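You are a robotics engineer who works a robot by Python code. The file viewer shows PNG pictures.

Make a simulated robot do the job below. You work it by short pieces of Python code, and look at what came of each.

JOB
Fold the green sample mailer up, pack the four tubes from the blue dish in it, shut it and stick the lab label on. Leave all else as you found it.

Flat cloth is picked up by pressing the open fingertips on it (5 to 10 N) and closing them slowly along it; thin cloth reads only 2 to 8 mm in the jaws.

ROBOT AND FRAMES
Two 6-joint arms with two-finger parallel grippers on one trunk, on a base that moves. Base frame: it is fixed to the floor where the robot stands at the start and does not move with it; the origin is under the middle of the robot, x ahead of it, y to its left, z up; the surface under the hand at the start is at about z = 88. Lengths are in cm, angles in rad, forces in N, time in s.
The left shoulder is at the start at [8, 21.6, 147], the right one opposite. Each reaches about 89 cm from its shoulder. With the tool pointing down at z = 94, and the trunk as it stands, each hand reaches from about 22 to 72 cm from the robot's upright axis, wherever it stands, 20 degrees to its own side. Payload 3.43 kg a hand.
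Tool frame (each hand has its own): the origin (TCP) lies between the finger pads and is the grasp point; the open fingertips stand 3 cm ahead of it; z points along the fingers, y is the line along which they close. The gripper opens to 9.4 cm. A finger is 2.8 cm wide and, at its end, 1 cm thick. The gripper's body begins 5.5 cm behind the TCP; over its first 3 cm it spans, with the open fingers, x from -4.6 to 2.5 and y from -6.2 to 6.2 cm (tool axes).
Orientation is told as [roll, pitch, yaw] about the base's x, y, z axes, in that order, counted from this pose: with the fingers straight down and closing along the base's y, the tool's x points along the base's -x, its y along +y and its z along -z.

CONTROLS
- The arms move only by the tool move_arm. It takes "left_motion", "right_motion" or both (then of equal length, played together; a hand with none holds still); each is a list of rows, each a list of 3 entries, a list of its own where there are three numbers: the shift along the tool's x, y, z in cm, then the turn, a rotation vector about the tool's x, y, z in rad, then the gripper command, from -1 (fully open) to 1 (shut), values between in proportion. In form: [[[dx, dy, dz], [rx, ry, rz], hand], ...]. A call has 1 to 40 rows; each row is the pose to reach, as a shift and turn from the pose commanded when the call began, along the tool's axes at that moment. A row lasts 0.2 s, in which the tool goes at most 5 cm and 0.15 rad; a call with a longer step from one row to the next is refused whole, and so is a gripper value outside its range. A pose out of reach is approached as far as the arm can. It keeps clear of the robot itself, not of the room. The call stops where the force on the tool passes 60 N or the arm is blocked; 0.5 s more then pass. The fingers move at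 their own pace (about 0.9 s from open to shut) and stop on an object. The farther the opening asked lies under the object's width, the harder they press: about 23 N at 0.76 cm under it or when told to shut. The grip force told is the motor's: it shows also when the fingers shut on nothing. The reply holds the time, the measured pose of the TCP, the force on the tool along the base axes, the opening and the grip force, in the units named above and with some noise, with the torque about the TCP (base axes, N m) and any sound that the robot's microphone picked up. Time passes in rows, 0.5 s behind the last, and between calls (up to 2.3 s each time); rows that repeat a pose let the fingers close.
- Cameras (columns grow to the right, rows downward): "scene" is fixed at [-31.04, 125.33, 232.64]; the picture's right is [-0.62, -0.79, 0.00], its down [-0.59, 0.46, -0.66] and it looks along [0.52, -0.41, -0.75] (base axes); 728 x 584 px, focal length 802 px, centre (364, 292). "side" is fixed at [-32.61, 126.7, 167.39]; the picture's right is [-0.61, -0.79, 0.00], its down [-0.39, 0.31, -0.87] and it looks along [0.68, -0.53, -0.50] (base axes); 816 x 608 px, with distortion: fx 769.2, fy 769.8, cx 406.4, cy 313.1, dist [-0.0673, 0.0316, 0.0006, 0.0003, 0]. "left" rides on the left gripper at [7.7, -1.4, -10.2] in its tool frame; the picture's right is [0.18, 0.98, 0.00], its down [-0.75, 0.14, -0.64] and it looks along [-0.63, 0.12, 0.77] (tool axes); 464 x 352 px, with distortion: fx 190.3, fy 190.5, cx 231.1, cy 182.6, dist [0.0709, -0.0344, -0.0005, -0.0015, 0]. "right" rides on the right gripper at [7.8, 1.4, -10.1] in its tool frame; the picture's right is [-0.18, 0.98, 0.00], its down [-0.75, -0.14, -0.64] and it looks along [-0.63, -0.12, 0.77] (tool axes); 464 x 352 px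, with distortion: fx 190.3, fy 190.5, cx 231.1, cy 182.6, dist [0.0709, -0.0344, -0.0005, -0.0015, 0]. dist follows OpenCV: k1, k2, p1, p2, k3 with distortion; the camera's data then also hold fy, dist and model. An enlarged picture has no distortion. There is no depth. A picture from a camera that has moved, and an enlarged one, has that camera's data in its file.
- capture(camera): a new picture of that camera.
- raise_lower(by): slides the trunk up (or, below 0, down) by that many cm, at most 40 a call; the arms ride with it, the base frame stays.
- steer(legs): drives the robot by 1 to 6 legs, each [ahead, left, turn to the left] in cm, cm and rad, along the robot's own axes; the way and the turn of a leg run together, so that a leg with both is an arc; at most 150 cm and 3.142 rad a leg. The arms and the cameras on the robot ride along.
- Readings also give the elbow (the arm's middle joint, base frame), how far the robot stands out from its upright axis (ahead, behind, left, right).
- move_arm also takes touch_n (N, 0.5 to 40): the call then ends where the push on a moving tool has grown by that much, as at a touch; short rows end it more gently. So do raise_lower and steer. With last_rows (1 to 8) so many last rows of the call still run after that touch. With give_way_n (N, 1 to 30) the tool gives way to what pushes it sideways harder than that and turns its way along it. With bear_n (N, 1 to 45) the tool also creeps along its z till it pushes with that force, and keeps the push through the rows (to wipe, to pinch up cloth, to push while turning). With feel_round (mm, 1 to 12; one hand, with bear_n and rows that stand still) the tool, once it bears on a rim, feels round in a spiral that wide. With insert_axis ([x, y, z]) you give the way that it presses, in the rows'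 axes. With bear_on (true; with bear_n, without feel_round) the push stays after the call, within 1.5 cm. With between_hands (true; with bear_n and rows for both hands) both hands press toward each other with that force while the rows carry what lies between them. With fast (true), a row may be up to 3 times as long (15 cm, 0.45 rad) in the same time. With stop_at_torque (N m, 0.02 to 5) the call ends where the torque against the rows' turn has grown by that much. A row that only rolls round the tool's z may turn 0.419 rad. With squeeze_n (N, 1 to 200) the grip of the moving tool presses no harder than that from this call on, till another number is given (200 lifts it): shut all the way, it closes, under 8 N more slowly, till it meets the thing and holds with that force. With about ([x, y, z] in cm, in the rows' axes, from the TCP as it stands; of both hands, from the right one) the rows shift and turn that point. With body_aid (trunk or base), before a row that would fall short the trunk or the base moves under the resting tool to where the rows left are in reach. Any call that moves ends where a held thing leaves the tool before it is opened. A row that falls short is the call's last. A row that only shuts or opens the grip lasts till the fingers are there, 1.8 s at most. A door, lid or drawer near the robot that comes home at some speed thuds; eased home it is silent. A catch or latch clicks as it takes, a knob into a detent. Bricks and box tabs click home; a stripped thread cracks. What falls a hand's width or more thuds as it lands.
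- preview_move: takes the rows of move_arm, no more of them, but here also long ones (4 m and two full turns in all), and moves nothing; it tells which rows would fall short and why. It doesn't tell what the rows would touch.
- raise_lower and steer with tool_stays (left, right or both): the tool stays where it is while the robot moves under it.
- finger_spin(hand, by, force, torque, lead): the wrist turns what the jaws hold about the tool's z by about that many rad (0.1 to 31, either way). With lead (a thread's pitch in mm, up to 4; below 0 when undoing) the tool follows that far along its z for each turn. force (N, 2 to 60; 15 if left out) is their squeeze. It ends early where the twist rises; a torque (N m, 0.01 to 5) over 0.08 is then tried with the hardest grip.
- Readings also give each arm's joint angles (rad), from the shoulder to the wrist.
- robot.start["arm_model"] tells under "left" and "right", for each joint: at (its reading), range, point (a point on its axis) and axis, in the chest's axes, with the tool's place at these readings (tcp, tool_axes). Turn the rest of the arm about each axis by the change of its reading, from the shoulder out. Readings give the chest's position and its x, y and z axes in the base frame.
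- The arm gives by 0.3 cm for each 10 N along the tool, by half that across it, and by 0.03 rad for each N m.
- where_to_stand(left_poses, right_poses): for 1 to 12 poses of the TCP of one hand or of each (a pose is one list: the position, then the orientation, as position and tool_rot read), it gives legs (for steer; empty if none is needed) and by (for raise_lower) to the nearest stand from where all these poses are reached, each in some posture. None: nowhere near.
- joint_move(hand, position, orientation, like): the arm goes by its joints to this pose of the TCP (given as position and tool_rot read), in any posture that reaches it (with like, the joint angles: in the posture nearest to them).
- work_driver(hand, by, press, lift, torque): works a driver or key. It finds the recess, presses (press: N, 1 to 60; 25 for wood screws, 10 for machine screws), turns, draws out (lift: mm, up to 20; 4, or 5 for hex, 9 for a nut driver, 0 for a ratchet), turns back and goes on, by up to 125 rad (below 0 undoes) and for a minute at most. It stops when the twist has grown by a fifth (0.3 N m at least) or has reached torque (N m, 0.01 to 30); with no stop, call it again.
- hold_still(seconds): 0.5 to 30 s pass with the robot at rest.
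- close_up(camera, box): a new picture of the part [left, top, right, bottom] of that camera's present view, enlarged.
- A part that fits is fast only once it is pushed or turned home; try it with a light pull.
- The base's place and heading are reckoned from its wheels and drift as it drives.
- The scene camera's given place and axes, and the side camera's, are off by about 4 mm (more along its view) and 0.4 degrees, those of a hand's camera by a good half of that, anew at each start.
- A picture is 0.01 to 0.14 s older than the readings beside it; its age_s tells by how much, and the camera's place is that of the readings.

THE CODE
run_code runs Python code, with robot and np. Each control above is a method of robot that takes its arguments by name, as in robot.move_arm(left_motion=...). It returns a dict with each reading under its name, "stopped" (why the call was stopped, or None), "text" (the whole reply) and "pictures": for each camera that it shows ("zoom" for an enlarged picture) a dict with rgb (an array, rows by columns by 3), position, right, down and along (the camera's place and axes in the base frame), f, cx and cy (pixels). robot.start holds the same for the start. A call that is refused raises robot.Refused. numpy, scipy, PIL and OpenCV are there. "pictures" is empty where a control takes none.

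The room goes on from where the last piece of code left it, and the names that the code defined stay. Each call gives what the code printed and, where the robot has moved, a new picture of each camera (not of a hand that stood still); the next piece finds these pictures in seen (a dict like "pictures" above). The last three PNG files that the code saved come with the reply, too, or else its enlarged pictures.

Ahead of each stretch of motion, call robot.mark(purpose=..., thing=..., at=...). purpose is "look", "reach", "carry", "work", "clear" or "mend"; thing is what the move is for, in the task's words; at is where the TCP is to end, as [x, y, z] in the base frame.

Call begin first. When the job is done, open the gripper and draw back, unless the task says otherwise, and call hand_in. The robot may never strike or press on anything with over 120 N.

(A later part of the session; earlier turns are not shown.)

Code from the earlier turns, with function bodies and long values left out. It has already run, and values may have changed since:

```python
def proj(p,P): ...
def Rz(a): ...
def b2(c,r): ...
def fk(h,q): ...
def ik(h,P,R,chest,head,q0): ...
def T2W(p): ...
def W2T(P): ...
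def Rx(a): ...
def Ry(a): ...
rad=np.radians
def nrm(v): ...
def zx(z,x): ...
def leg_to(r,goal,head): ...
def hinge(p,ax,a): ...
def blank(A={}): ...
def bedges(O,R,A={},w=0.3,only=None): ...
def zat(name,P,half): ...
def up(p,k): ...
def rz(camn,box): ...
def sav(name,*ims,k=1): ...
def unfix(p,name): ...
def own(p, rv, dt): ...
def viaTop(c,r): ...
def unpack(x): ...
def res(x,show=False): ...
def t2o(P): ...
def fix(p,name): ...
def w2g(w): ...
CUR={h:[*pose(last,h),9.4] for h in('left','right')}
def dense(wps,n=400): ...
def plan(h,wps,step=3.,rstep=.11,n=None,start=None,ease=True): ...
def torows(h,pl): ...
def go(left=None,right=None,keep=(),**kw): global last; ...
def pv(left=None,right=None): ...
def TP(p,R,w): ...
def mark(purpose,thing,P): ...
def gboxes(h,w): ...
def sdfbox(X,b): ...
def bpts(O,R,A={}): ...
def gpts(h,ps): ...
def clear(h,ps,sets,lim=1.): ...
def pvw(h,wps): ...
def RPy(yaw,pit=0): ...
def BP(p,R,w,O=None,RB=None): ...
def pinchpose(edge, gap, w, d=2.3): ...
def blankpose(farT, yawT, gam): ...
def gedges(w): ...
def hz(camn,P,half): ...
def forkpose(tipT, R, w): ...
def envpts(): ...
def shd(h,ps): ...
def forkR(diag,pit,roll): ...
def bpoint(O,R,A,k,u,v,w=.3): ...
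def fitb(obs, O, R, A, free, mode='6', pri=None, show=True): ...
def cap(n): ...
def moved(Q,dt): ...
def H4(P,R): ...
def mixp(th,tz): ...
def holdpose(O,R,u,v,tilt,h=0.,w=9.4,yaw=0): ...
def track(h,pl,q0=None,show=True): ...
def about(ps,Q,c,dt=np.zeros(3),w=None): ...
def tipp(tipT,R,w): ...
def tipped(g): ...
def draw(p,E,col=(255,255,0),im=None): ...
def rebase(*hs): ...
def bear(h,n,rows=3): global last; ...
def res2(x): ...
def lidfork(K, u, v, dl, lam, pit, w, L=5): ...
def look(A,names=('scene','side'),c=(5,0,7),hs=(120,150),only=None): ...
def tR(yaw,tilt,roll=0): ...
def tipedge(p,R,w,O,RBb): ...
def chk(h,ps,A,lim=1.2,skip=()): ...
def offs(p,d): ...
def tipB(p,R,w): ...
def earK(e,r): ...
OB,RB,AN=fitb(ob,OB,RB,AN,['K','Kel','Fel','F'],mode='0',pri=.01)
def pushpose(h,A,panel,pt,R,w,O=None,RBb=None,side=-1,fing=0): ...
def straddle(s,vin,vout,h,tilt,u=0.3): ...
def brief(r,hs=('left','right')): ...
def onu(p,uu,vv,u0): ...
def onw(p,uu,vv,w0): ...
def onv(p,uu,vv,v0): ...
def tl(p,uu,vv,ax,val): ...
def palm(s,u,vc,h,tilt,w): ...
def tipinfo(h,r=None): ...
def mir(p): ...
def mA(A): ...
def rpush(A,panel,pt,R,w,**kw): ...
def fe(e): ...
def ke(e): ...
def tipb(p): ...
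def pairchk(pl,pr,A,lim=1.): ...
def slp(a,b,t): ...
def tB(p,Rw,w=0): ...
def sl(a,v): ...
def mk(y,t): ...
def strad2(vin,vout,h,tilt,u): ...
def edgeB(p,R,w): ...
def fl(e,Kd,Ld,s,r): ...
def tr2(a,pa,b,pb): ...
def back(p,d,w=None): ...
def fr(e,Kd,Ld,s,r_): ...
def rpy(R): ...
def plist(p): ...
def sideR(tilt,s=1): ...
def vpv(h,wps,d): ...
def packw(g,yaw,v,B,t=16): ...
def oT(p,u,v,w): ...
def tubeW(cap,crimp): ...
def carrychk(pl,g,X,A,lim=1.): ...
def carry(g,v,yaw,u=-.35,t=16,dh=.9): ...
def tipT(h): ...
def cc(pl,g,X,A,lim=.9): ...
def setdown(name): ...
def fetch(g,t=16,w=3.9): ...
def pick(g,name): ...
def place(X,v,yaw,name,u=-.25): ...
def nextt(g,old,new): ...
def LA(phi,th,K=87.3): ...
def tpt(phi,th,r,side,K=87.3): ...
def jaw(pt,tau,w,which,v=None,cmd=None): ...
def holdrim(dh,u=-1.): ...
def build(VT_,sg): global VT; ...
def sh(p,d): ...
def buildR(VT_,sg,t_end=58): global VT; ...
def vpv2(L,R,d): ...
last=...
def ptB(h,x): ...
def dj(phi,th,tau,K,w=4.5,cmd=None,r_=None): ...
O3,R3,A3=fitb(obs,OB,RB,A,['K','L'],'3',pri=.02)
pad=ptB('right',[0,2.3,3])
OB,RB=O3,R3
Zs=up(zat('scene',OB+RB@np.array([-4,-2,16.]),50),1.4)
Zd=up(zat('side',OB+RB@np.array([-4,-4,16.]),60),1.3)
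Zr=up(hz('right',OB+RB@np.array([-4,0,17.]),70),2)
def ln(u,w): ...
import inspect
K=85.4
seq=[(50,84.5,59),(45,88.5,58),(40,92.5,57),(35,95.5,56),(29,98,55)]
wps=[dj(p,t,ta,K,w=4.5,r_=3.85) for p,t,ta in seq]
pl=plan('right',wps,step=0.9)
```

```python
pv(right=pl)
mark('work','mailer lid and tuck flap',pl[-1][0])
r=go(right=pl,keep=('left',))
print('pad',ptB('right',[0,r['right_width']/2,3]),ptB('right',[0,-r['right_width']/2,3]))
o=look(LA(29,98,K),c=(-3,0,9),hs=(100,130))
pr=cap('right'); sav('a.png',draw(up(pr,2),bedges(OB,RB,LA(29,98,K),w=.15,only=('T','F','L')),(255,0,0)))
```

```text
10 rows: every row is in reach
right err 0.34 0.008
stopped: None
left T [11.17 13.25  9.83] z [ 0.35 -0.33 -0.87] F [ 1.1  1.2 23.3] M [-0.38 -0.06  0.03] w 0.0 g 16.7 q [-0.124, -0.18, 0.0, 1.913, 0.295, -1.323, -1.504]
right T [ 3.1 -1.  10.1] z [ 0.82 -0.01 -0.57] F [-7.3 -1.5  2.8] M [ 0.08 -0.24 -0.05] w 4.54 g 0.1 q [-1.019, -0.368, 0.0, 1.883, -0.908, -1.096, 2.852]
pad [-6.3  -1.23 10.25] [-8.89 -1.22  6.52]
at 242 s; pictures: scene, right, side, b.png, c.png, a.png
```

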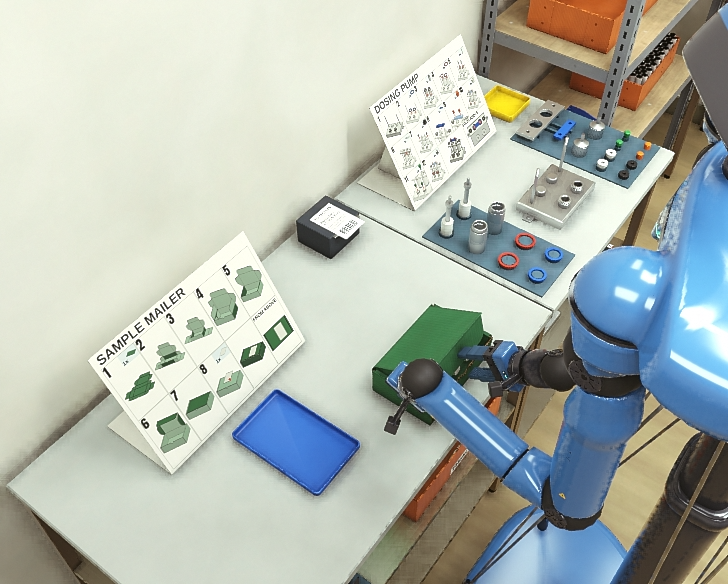

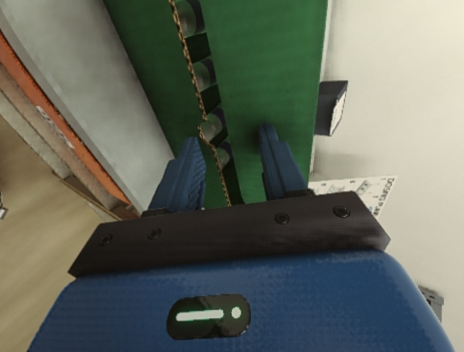

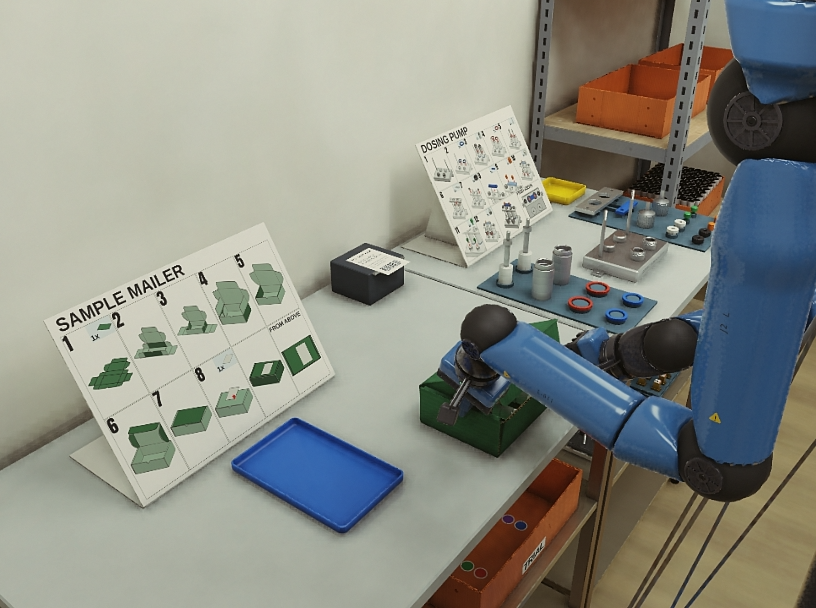

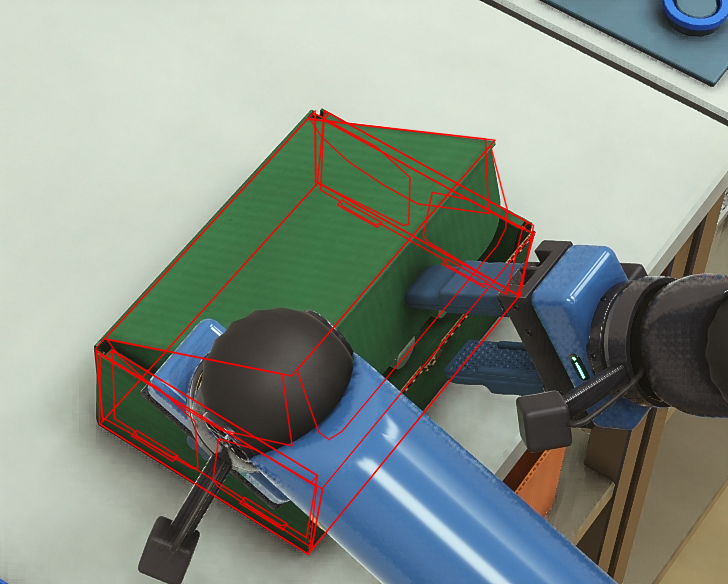

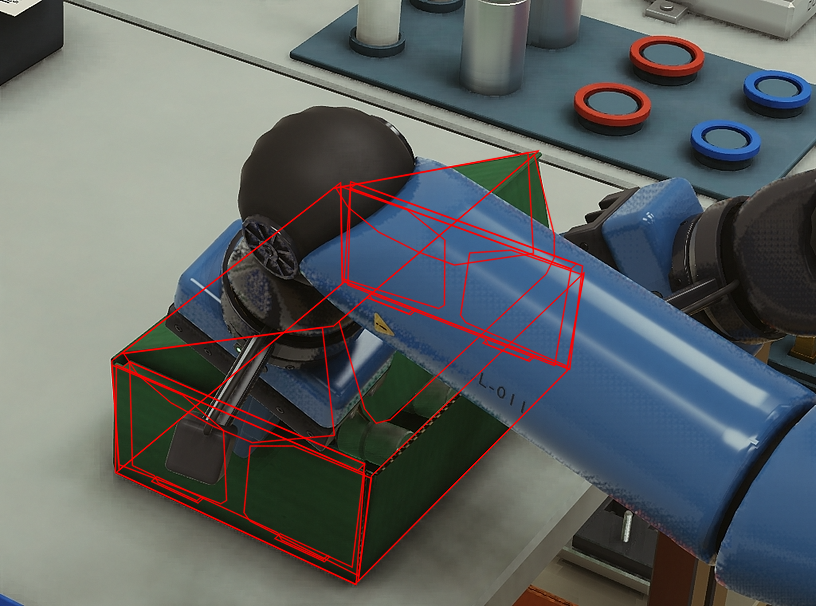

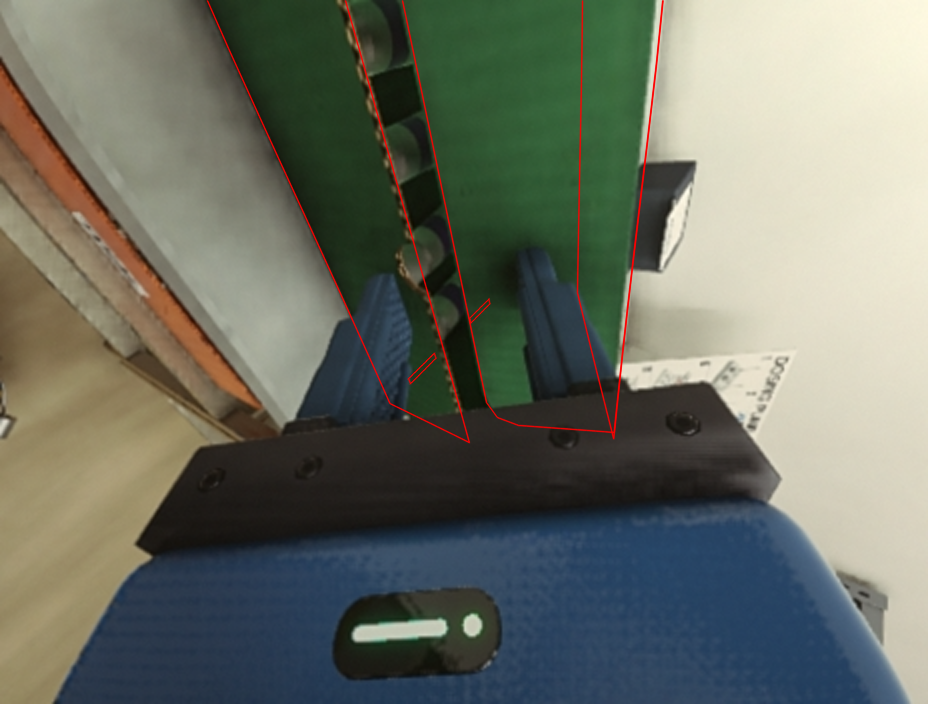

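```python
seq=[(26,98.3,55),(23,98,55),(20,96.5,55),(17,94.5,55)]
wps=[dj(p,t,ta,K,w=4.5,r_=3.85) for p,t,ta in seq]
for (p,t,ta),w_ in zip(seq,wps): print(p,tpt(p,t,6.33,0,K).round(2),tpt(p,t,3.85,.2,K).round(2),chk('right',w_,LA(p,t,K),lim=1.0))
pl=plan('right',wps,step=0.6)
pv(right=pl)
mark('work','mailer lid and tuck flap',pl[-1][0])
r=go(right=pl,keep=('left',),touch_n=12)
print('pad',ptB('right',[0,r['right_width']/2,3]),ptB('right',[0,-r['right_width']/2,3]))
o=look(LA(17,94.5,K),c=(-3,0,9),hs=(100,130))
pr=cap('right'); sav('a.png',draw(up(pr,2),bedges(OB,RB,LA(17,94.5,K),w=.15,only=('T','F','L')),(255,0,0)))
```

```text
26 [-6.9   7.34] [-6.34  9.76] ['T/tipP:-0.2']
23 [-6.93  6.57] [-6.48  9.01] ['T/tipP:-0.3']
20 [-7.04  5.82] [-6.66  8.28] ['T/tipP:-0.3']
17 [-7.17  5.08] [-6.83  7.54] ['F/tipP:0.9', 'T/tipP:-0.3']
7 rows: every row is in reach
right err 0.15 0.006
stopped: None
left T [11.18 13.25  9.82] z [ 0.35 -0.33 -0.87] F [ 1.5  1.4 23.3] M [-0.33 -0.03  0.03] w 0.0 g 16.5 q [-0.124, -0.18, 0.0, 1.913, 0.295, -1.323, -1.504]
right T [ 2.72 -0.92  7.41] z [ 0.82 -0.01 -0.57] F [-5.7 -0.9  2. ] M [ 0.05 -0.11 -0.05] w 4.49 g 0.0 q [-1.037, -0.36, 0.0, 1.791, -0.939, -1.061, 2.937]
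pad [-6.69 -1.15  7.53] [-9.26 -1.14  3.85]
at 243 s; pictures: scene, right, side, b.png, c.png, a.png
```

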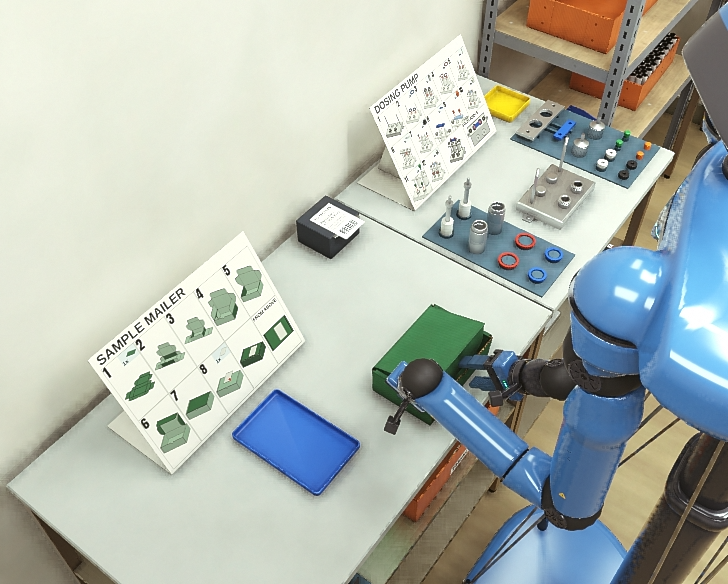

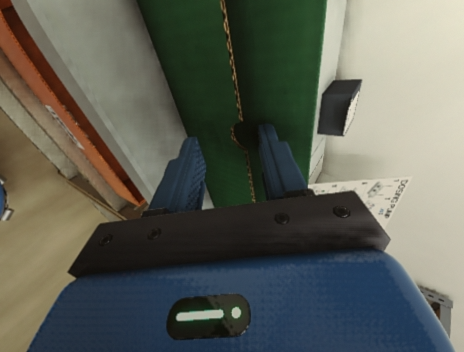

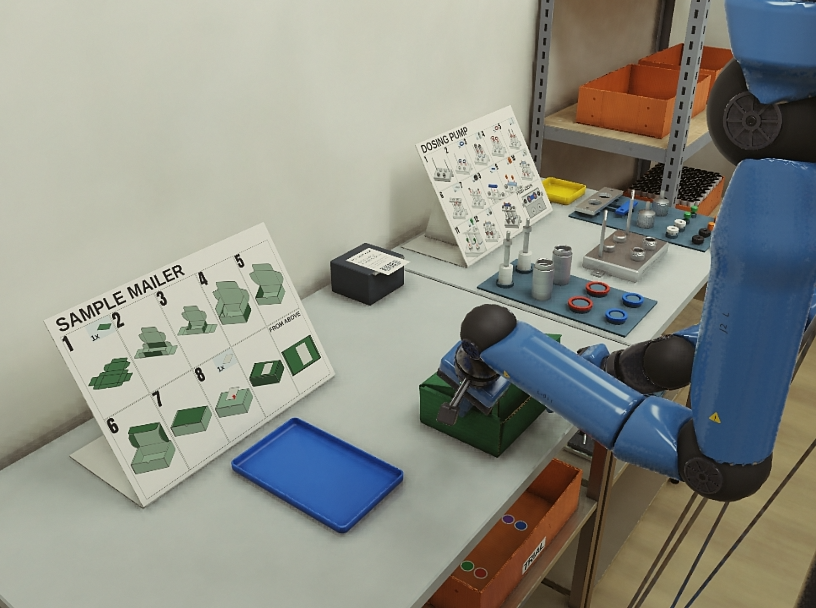

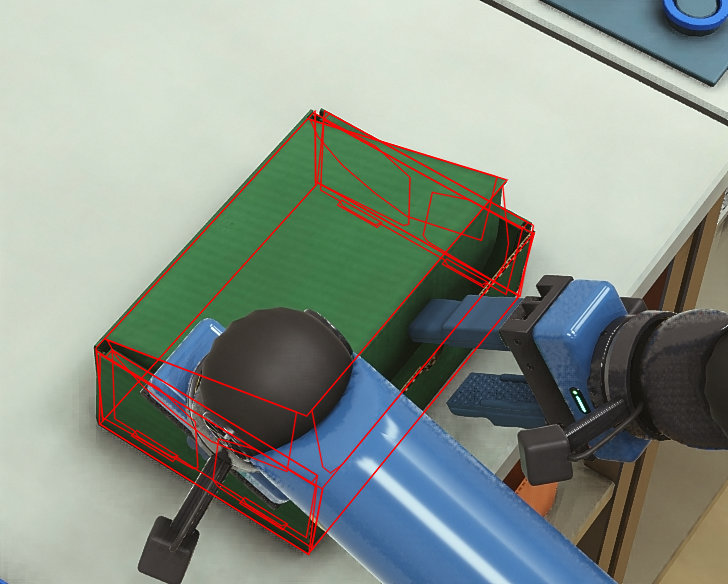

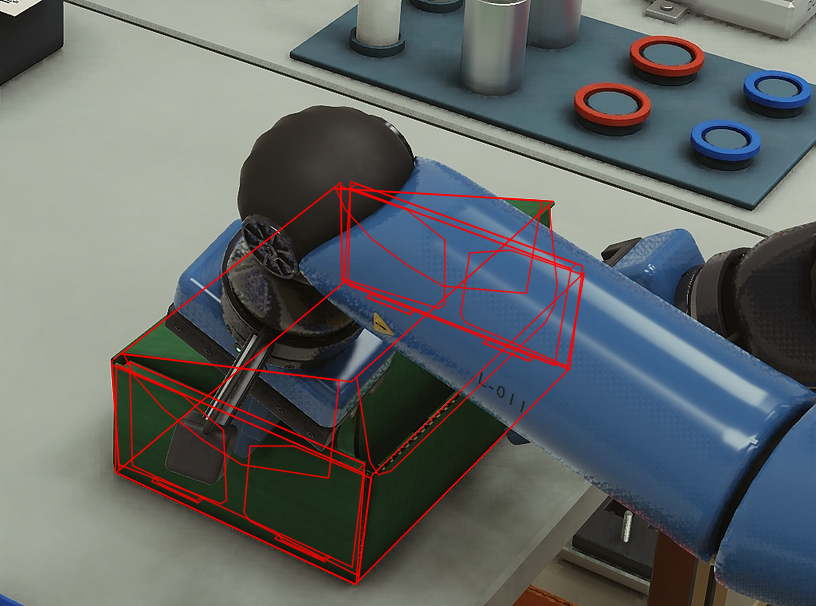

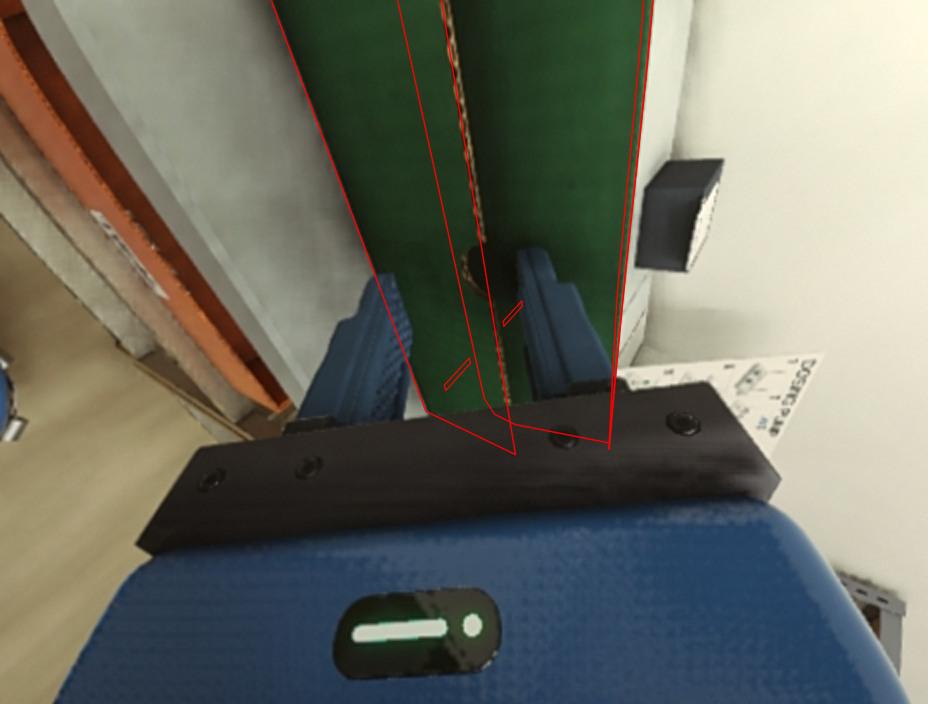

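```python
A17=LA(17,91.5,K)
def ctip(u,w_,tau,op): return jaw((u,w_),tau,0,0,cmd=op)
p0=CUR['right']
w1=back(p0,1.3)
w2=ctip(-9.2,9.0,52,3.0)
w3=ctip(-8.2,12.3,46,0.5)
w4=ctip(-5.6,13.3,42,0)
w5=ctip(-4.3,12.3,40,0)
for w_ in (w1,w2,w3,w4,w5): print(tipb(w_),chk('right',w_,A17,lim=1.3))
pl=plan('right',[w1,w2,w3],step=1.6)
for p in pl: print(tipb(p),round(p[2],1),chk('right',(p[0],p[1],4.5),A17,lim=.8),chk('right',p,A17,lim=.8))
pv(right=pl+plan('right',[w4,w5,ctip(-4.3,7.9,40,0)],start=w3))
```

```text
[-9.2 -1.1  6.4] ['F/tipP:1.2', 'T/tipP:0.7']
[-9.2 -1.1  9. ] []
[-8.2 -1.1 12.3] []
[-5.6 -1.1 13.3] []
[-4.3 -1.1 12.3] ['L/tipM:0.4', 'T/tipM:0.7']
[-8.8 -1.1  6. ] 4.5 ['F/tipP:0.8', 'T/tipP:0.3'] ['F/tipP:0.8', 'T/tipP:0.3']
[-9.2 -1.1  7.2] 4.0 [] []
[-9.2 -1.1  8.5] 3.3 [] []
[-9.1 -1.1  9.8] 2.4 [] []
[-8.8 -1.1 11. ] 1.5 [] []
[-8.4 -1.1 11.9] 0.8 [] []
[-8.2 -1.1 12.3] 0.5 [] []
12 rows: every row is in reach
at 243 s; pictures: scene, side
```

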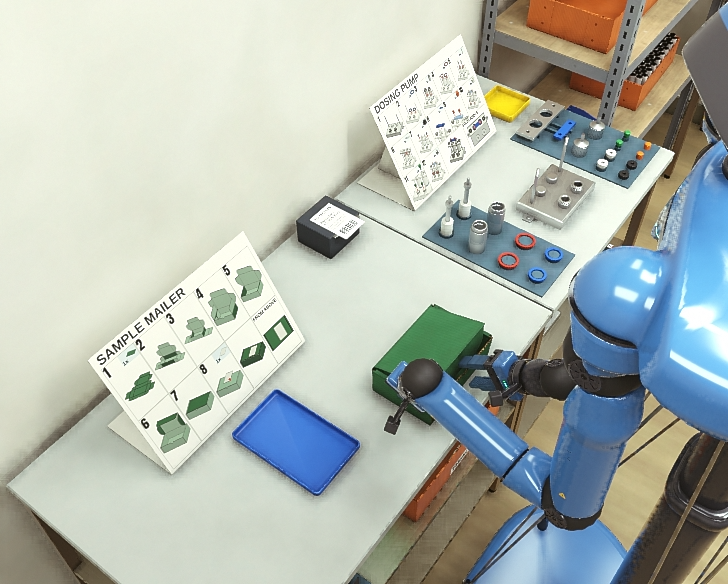

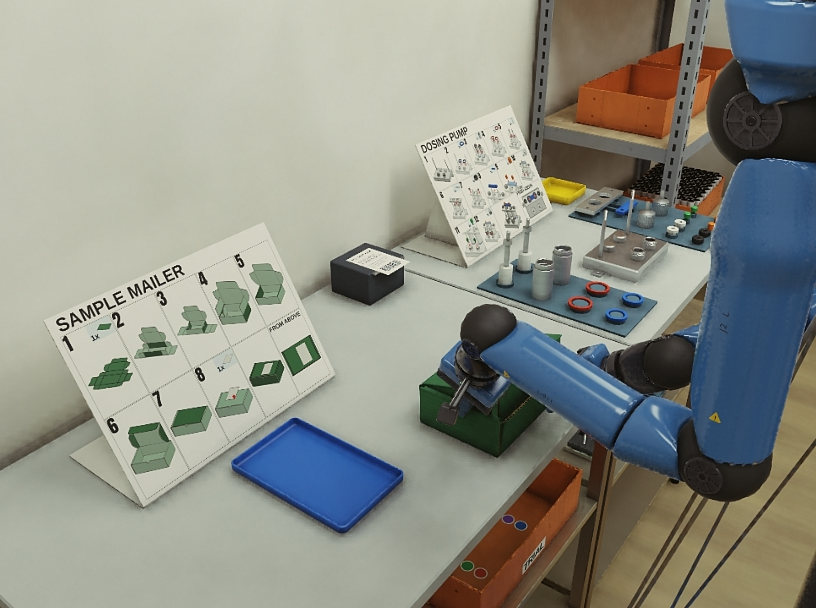

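```python
mark('reach','mailer lid',pl[-1][0])
r=go(right=pl,keep=('left',))
o=look(A17,c=(-3,0,9),hs=(100,130))
pr=cap('right'); sav('a.png',draw(up(pr,2),bedges(OB,RB,A17,w=.15,only=('T','F','L')),(255,0,0)))
```

```text
right err 0.32 0.008
stopped: None
left T [11.18 13.26  9.82] z [ 0.35 -0.33 -0.87] F [-0.4  2.2 23.9] M [-0.38 -0.01  0.02] w 0.0 g 16.2 q [-0.124, -0.18, 0.0, 1.913, 0.297, -1.325, -1.504]
right T [ 3.07 -0.91 14.21] z [ 0.71 -0.01 -0.7 ] F [-0.9 -0.2  0.8] M [-0.02 -0.    0.02] w 0.45 g 0.1 q [-0.939, -0.349, 0.0, 2.077, -0.651, -1.262, 2.564]
at 246 s; pictures: scene, right, side, b.png, c.png, a.png
```

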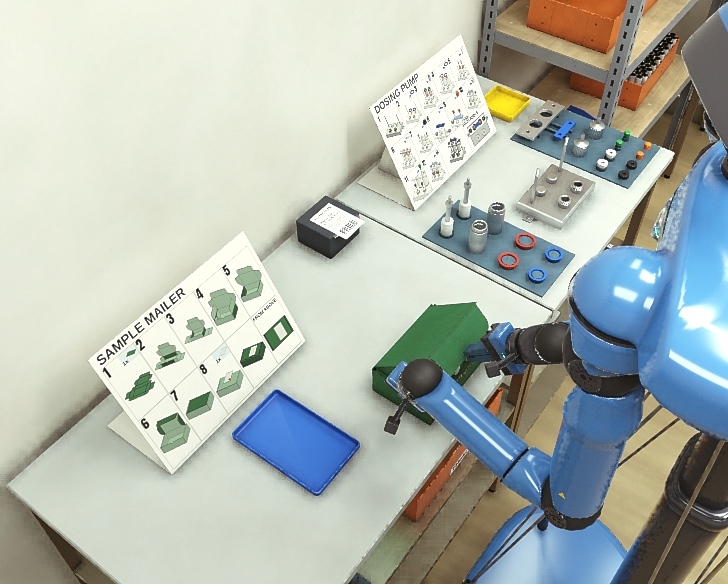

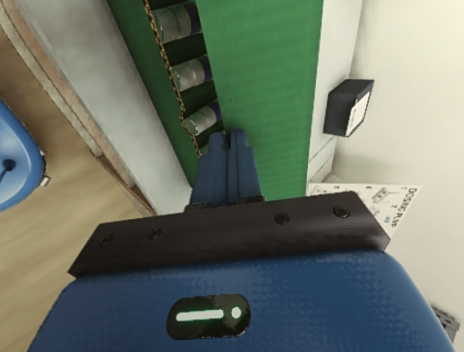

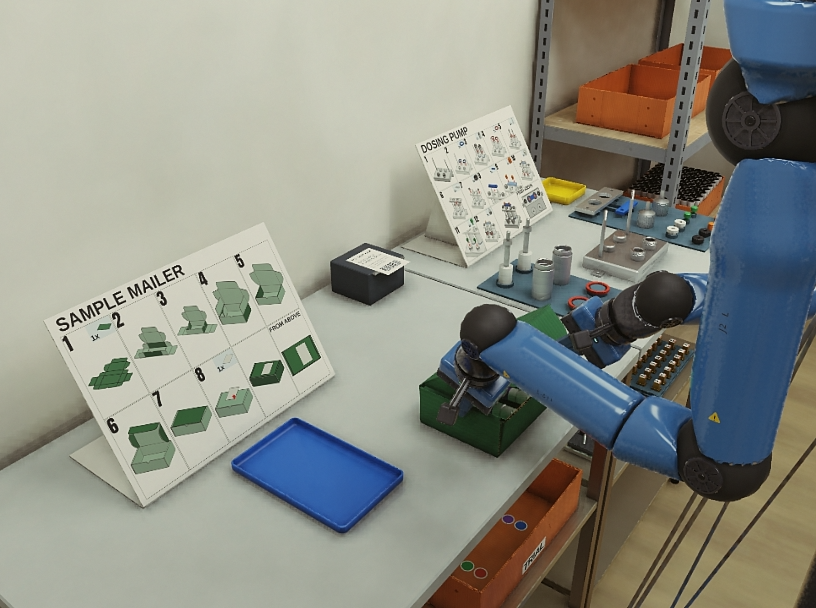

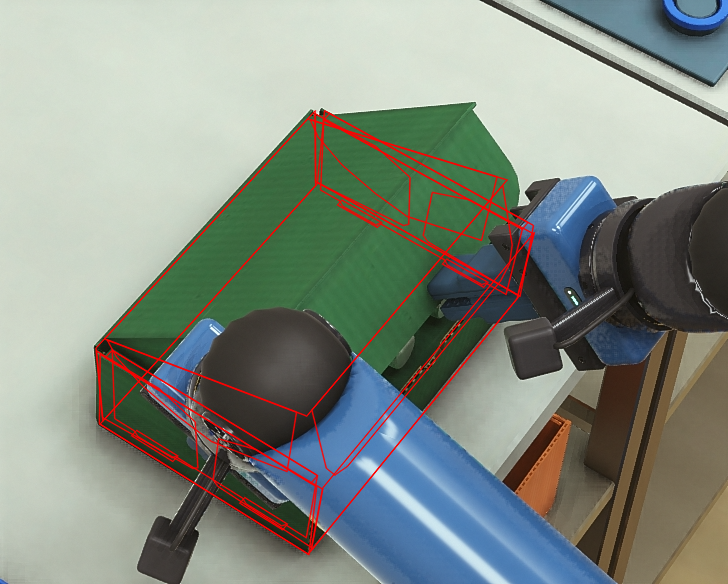

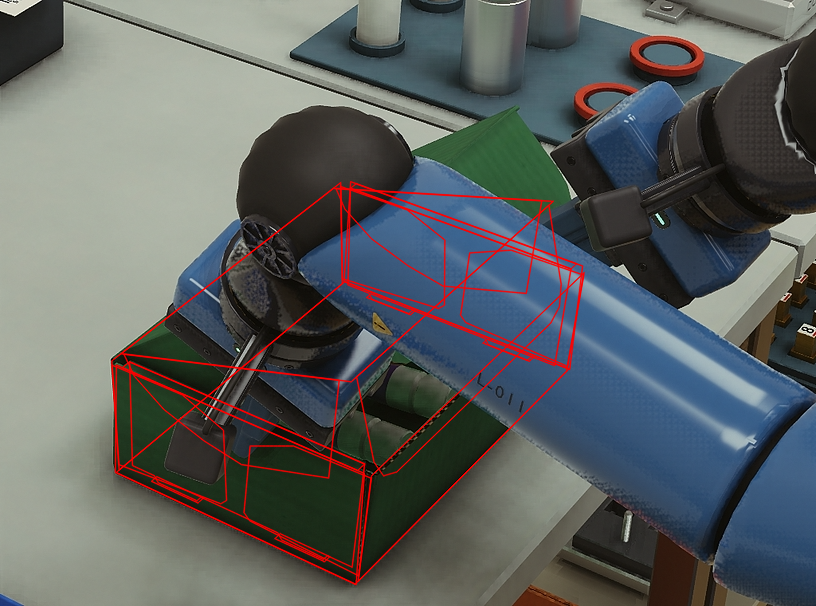

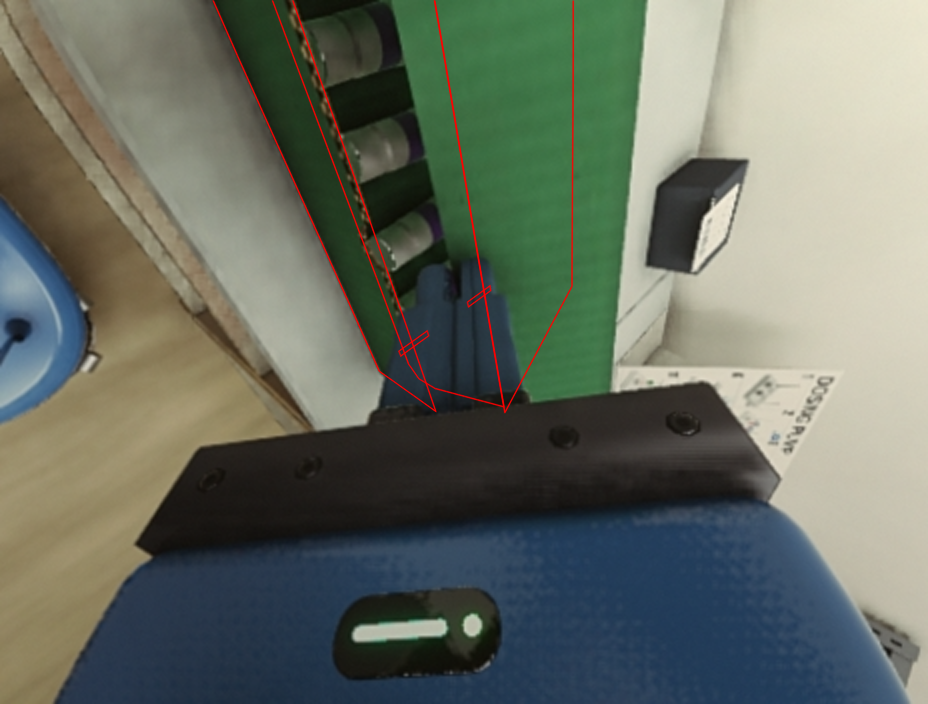

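```python
def bx(PT): return RB.T@(T2W(np.array(PT))-OB)
res=tr2(o['scene'],(473,103),o['side'],(517,107)); print(res)
p2=up(pr,2)
best=[]
for phi in np.arange(34,52,.5):
    C=tpt(phi,70,0,0,K); 
    e=np.linalg.norm(np.array(proj(o['scene'],OB+RB@np.array([C[0],-10.5,C[1]])))-(473,103))+np.linalg.norm(np.array(proj(o['side'],OB+RB@np.array([C[0],-10.5,C[1]])))-(517,107))
    best.append((e,phi))
print(sorted(best)[:3]); PHI=min(best)[1]
def dline(pic,pt,px):
    a=np.array([proj(pic,OB+RB@np.array([pt[0],v,pt[1]])) for v in np.linspace(-9,9,200)]); return np.linalg.norm(a-np.array(px),axis=1).min()
b2=sorted([(dline(p2,tpt(PHI,th,6.33,.15,K),(405,60))+dline(p2,tpt(PHI,th,6.33,.15,K),(440,225)),th) for th in np.arange(55,95,.5)]); print(b2[:3]); TH=b2[0][1]
A=LA(PHI,TH,K)
o=look(A,c=(-3,0,9),hs=(100,130)); sav('a.png',draw(p2,bedges(OB,RB,A,w=.15,only=('T','F','L')),(255,0,0)))
print(tpt(PHI,TH,0,0,K),tpt(PHI,TH,6.33,0,K),ptB('right',[0,0,3]),ptB('right',[0,1.2,3]),ptB('right',[0,-1.2,3]))
print(robot.start['arm_model']['right'])
```

```text
[ 10.   -10.28  16.26]
[(np.float64(4.089904440221231), np.float64(39.5)), (np.float64(4.864321653060431), np.float64(40.0)), (np.float64(7.623963009083203), np.float64(40.5))]
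[(np.float64(5.926680663583522), np.float64(80.0)), (np.float64(5.946952296665364), np.float64(80.5)), (np.float64(5.951073561689879), np.float64(82.0))]
[-3.13808442 16.22271155] [-7.95145418 12.11170541] [-7.94 -1.13 12.11] [-7.1  -1.13 12.97] [-8.78 -1.12 11.25]
{'at': [-0.51627, 0.52203, 0.0, 1.47184, -0.00017, -1.99386, 0.51627], 'range': [[-1.8675, 1.8675], [-1.15192, 2.16421], [0.0, 0.0], [0.03491, 2.56563], [-2.86234, 2.86234], [-2.00713, 2.00713], [-3.00197, 3.00197]], 'point': [[7.96, -21.58, 10.21], [7.97, -21.58, 0.02], [12.68, -18.9, -9.4], [26.48, -11.07, -29.55], [35.86, -5.74, -28.75], [52.98, 3.98, -19.87], [52.98, 3.98, -26.87]], 'axis': [[0.0002, 0.0001, -1.0], [0.4937, -0.8696, 0.0], [0.0, 0.0, 0.0], [0.4937, -0.8696, 0.0], [0.7929, 0.4501, 0.4108], [0.4937, -0.8697, 0.0001], [0.0003, 0.0001, -1.0]], 'slides': [False, False, False, False, False, False, False], 'tcp': [52.99, 3.98, -40.37], 'tool_axes': [[-1.0, 0.0, -0.0003], [0.0, 1.0, 0.0001], [0.0003, 0.0001, -1.0]]}
at 246 s; pictures: b.png, c.png, a.png
```

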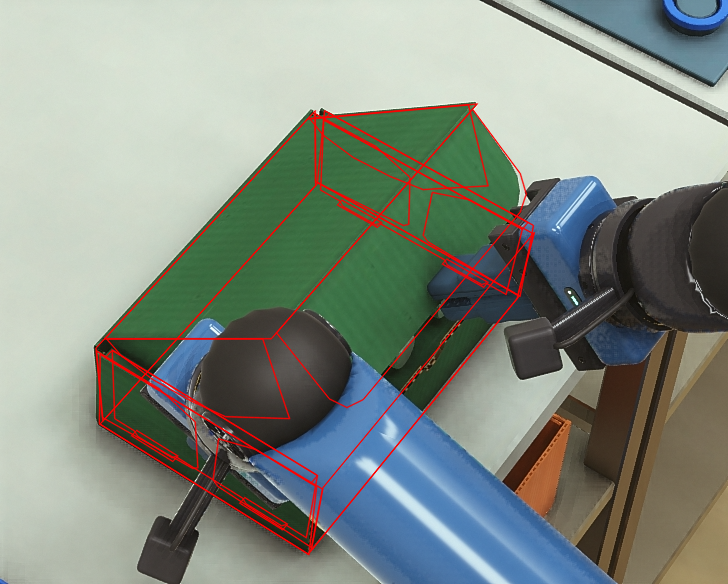

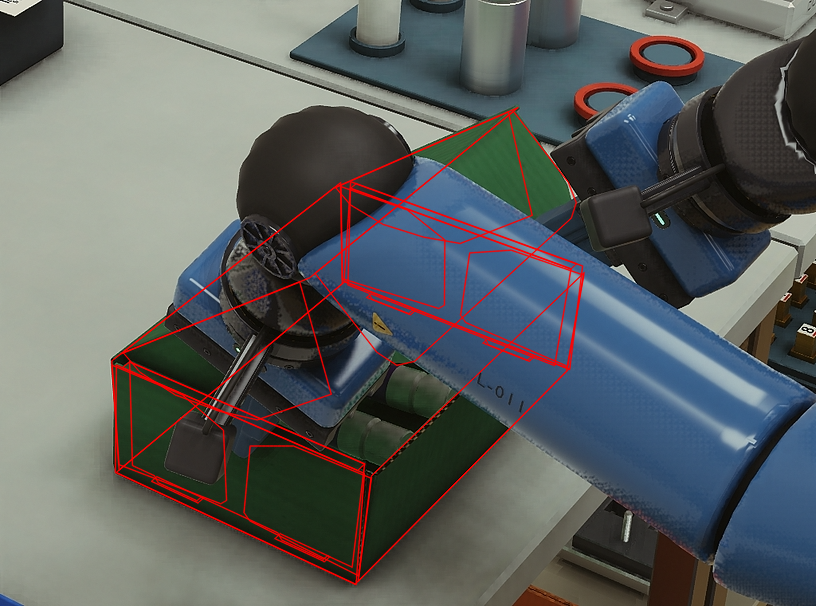

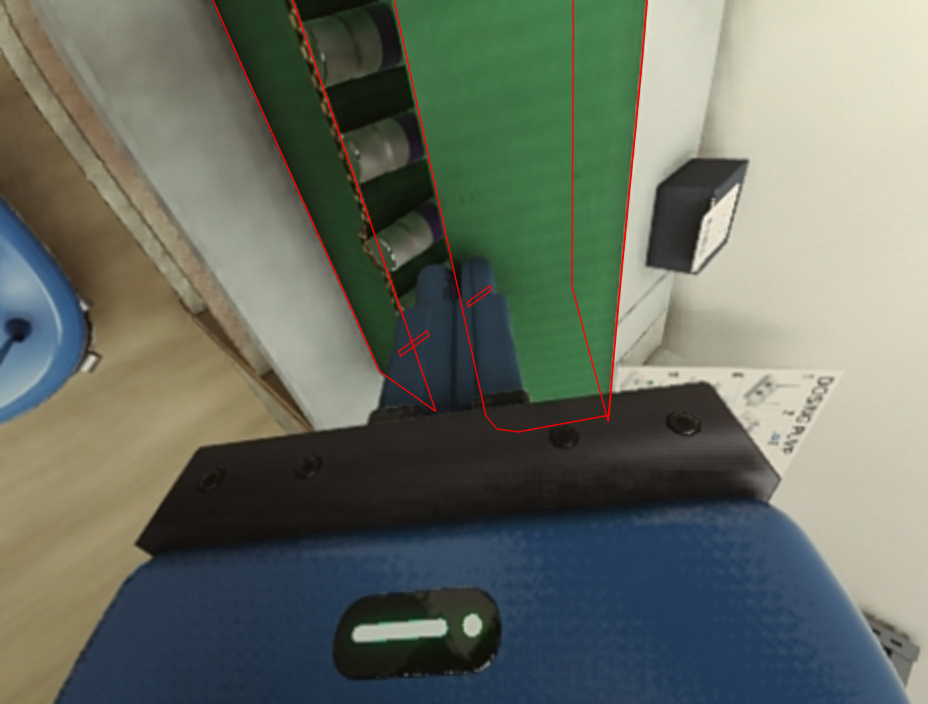

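```python
TAU=40; WJ=4.7; RI=3.3
def nvec(tau): return np.array([np.cos(rad(tau)),np.sin(rad(tau))])
def Ipt(phi,th,tau=TAU,ri=RI,K=85.4):
    ps=180-phi+th
    return tpt(phi,th,ri+1,.2,K)+nvec(tau) if ps<180+tau else tpt(phi,th,ri,.2,K)
def fj(phi,th,tau=TAU,w=WJ,ri=RI): return jaw(Ipt(phi,th,tau,ri),tau,w,-1)
w1=ctip(-7.2,15.0,44,0.45); w2=ctip(-5.6,18.3,42,0.45); w3=jaw((-3.9,20.7),41,2.0,-1); w4=jaw((-3.2,21.6),TAU,WJ,-1)
pl=plan('right',[w1,w2,w3,w4],step=2.0)
for p in pl: print(tipb(p),round(p[2],1),chk('right',p,LA(58,53,K),lim=1.5,skip=('T','L')))
fut=[fj(58,53),fj(48,70),fj(38,88),fj(28,97),fj(19.5,96)]
fut.append(jaw((-8.2,8.1),TAU,WJ,-1)); fut.append(jaw((-8.6,4.0),TAU,WJ,-1))
for p in fut: print(tipb(p),chk('right',p,LA(0,85,K),lim=1.5,skip=('T','L')))
pv(right=pl+plan('right',fut,start=w4))
```

```text
[-7.9 -1.1 13.1] 0.5 []
[-7.3 -1.1 14.7] 0.5 []
[-6.7 -1.1 16.2] 0.5 []
[-5.9 -1.1 17.8] 0.5 []
[-5.  -1.1 19.2] 0.9 []
[-3.9 -1.1 20.5] 1.6 []
[-2.7 -1.1 21.8] 2.7 []
[-1.8 -1.1 22.7] 4.1 []
[-1.4 -1.1 23.1] 4.7 []
[-1.3 -1.1 22. ] []
[-3.2 -1.1 18.5] []
[-3.8 -1.1 15. ] []
[-4.3 -1.1 12.3] []
[-4.8 -1.1 10.2] ['F/tipM:1.0']
[-6.4 -1.1  9.6] ['F/tipM:1.0']
[-6.8 -1.1  5.5] ['F/tipM:0.8']
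17 rows: every row is in reach
at 246 s; pictures: scene, side
```

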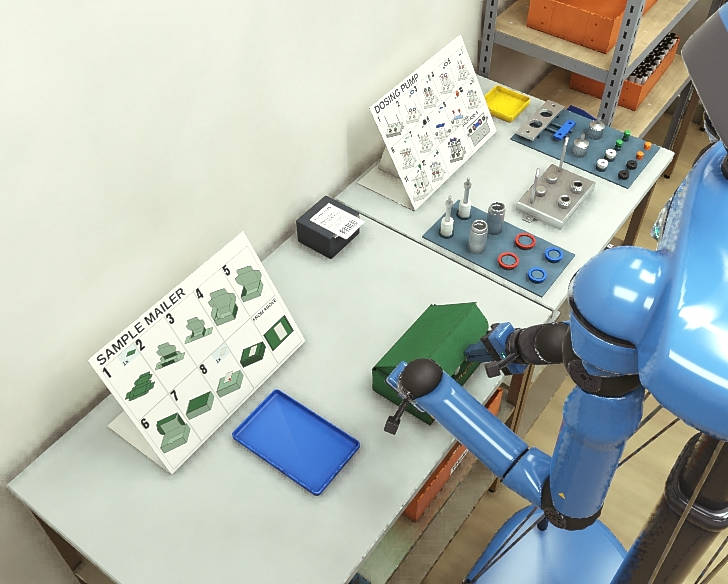

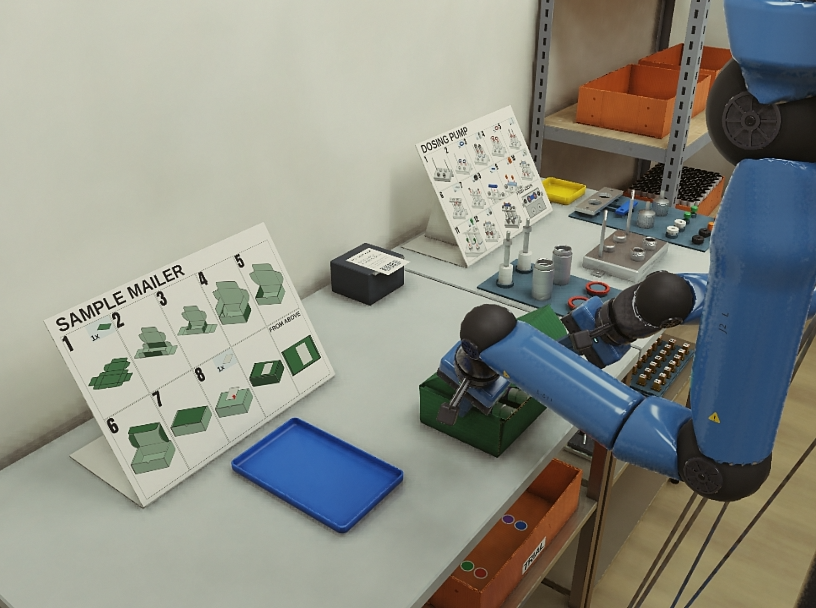

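```python
pl=plan('right',[w1,w2],step=2.0)
mark('mend','mailer lid and tuck flap',pl[-1][0])
r=go(right=pl,keep=('left',))
o=look(LA(50,62,K),c=(-2,0,12),hs=(100,130))
pr=cap('right'); p2=up(pr,2); sav('a.png',draw(p2,bedges(OB,RB,LA(50,62,K),w=.15,only=('T','F','L')),(255,0,0)))
print(ptB('right',[0,0,3]),ptB('right',[0,1.2,3]),ptB('right',[0,-1.2,3]))
```

```text
right err 0.37 0.007
stopped: None
left T [11.19 13.26  9.81] z [ 0.35 -0.34 -0.87] F [ 0.2  0.7 24.4] M [-0.34  0.    0.01] w 0.0 g 16.6 q [-0.124, -0.18, 0.0, 1.913, 0.297, -1.326, -1.504]
right T [ 5.88 -0.89 20.35] z [ 0.67 -0.01 -0.75] F [-0.9 -0.3  1. ] M [0.02 0.03 0.  ] w 0.46 g 0.3 q [-0.826, -0.246, 0.0, 2.222, -0.517, -1.454, 2.314]
[-5.28 -1.09 18.11] [-4.39 -1.08 18.91] [-6.18 -1.09 17.31]
at 247 s; pictures: scene, right, side, b.png, c.png, a.png
```

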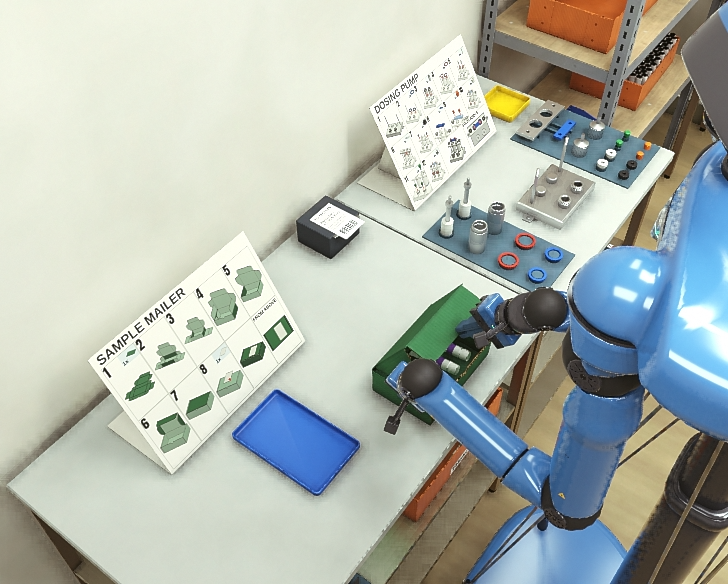

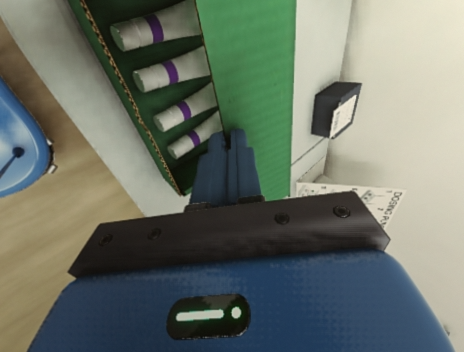

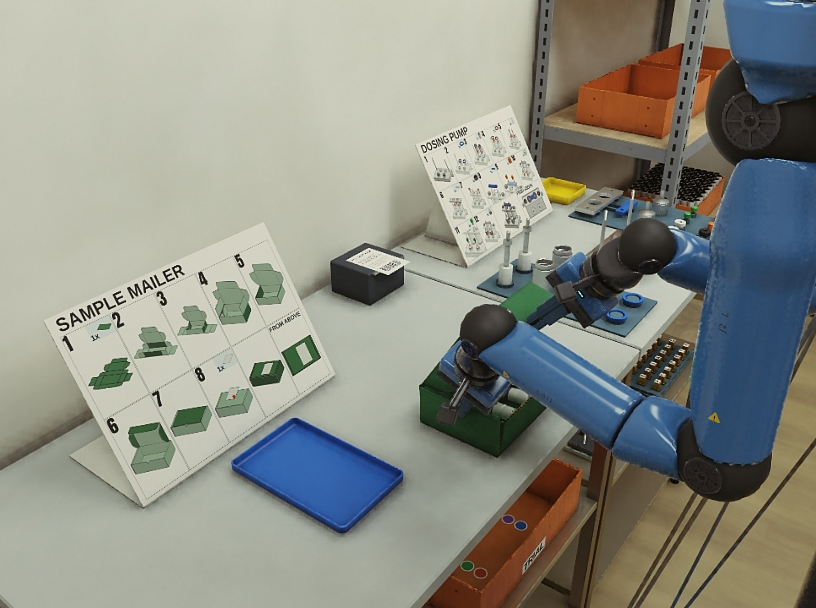

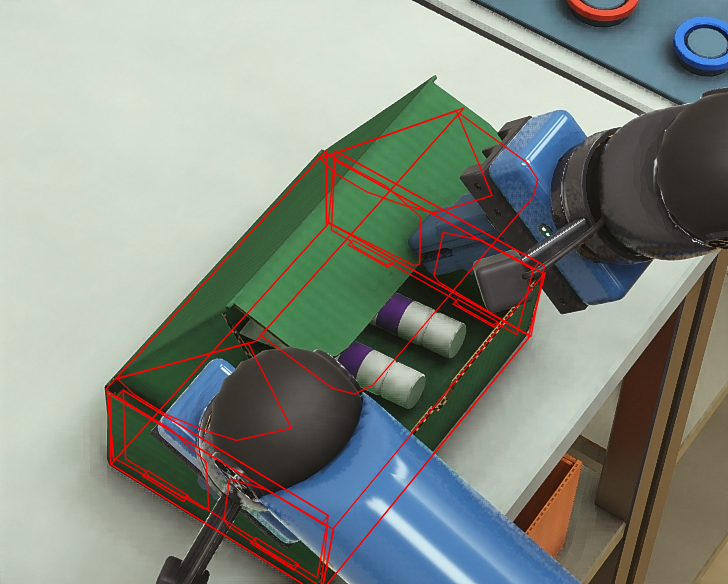

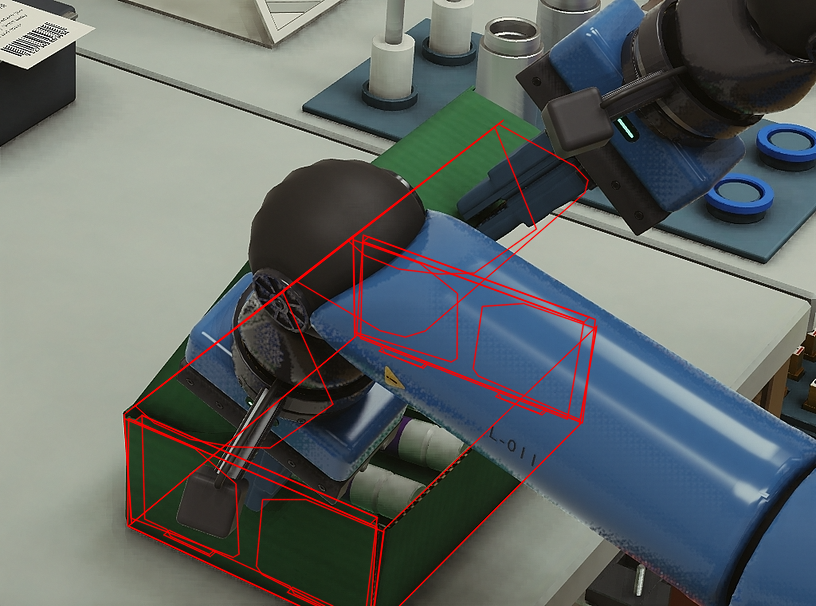

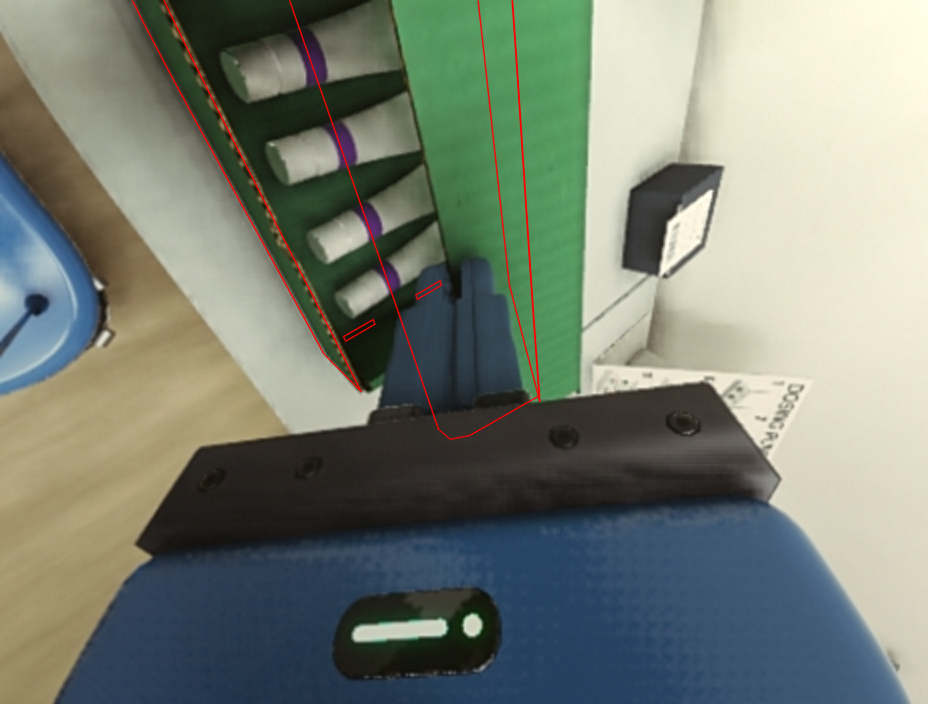

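```python
def fitlid(obsC,obsT,K=85.4):
    b=[]
    for phi in np.arange(-4,90,.25):
        C=tpt(phi,80,0,0,K)
        b.append((sum(np.linalg.norm(np.array(proj(p,OB+RB@np.array([C[0],v,C[1]])))-px) for p,v,px in obsC),phi))
    e,phi=min(b)
    e2,th=min([(sum(dline(p,tpt(phi,th,6.33,.15,K),px) for p,px in obsT),th) for th in np.arange(40,110,.5)]) if obsT else (0,None)
    print('phi',phi,round(e,1),'th',th,round(e2,1)); return phi,th
PHI,TH=fitlid([(o['scene'],-10.5,(435,77)),(o['side'],-10.5,(475,88)),(o['scene'],10.5,(227,308))],[(p2,(398,30)),(p2,(436,210)),(o['scene'],(380,312)),(o['scene'],(350,345))])
A=LA(PHI,TH,K)
o=look(A,c=(-2,0,12),hs=(100,130)); sav('a.png',draw(p2,bedges(OB,RB,A,w=.15,only=('T','F','L')),(255,0,0)))
print(tpt(PHI,TH,0,0,K),tpt(PHI,TH,6.33,.15,K),tpt(PHI,TH,5.3,.15,K))
print({k:v for k,v in last.items() if 'force' in k or 'torque' in k})
```

```text
phi 59.25 4.6 th 73.0 4.6
[ 0.6211024  19.44757063] [-5.56314578 18.08872024] [-4.56266345 18.33353671]
{'left_ft_force': [0.0, 0.7, 24.4], 'left_torque': [-0.33, -0.09, 0.01], 'left_grip_force': 16.6, 'right_ft_force': [-0.8, -0.5, 1.0], 'right_torque': [0.01, 0.03, 0.0], 'right_grip_force': 0.3}
at 247 s; pictures: b.png, c.png, a.png
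```

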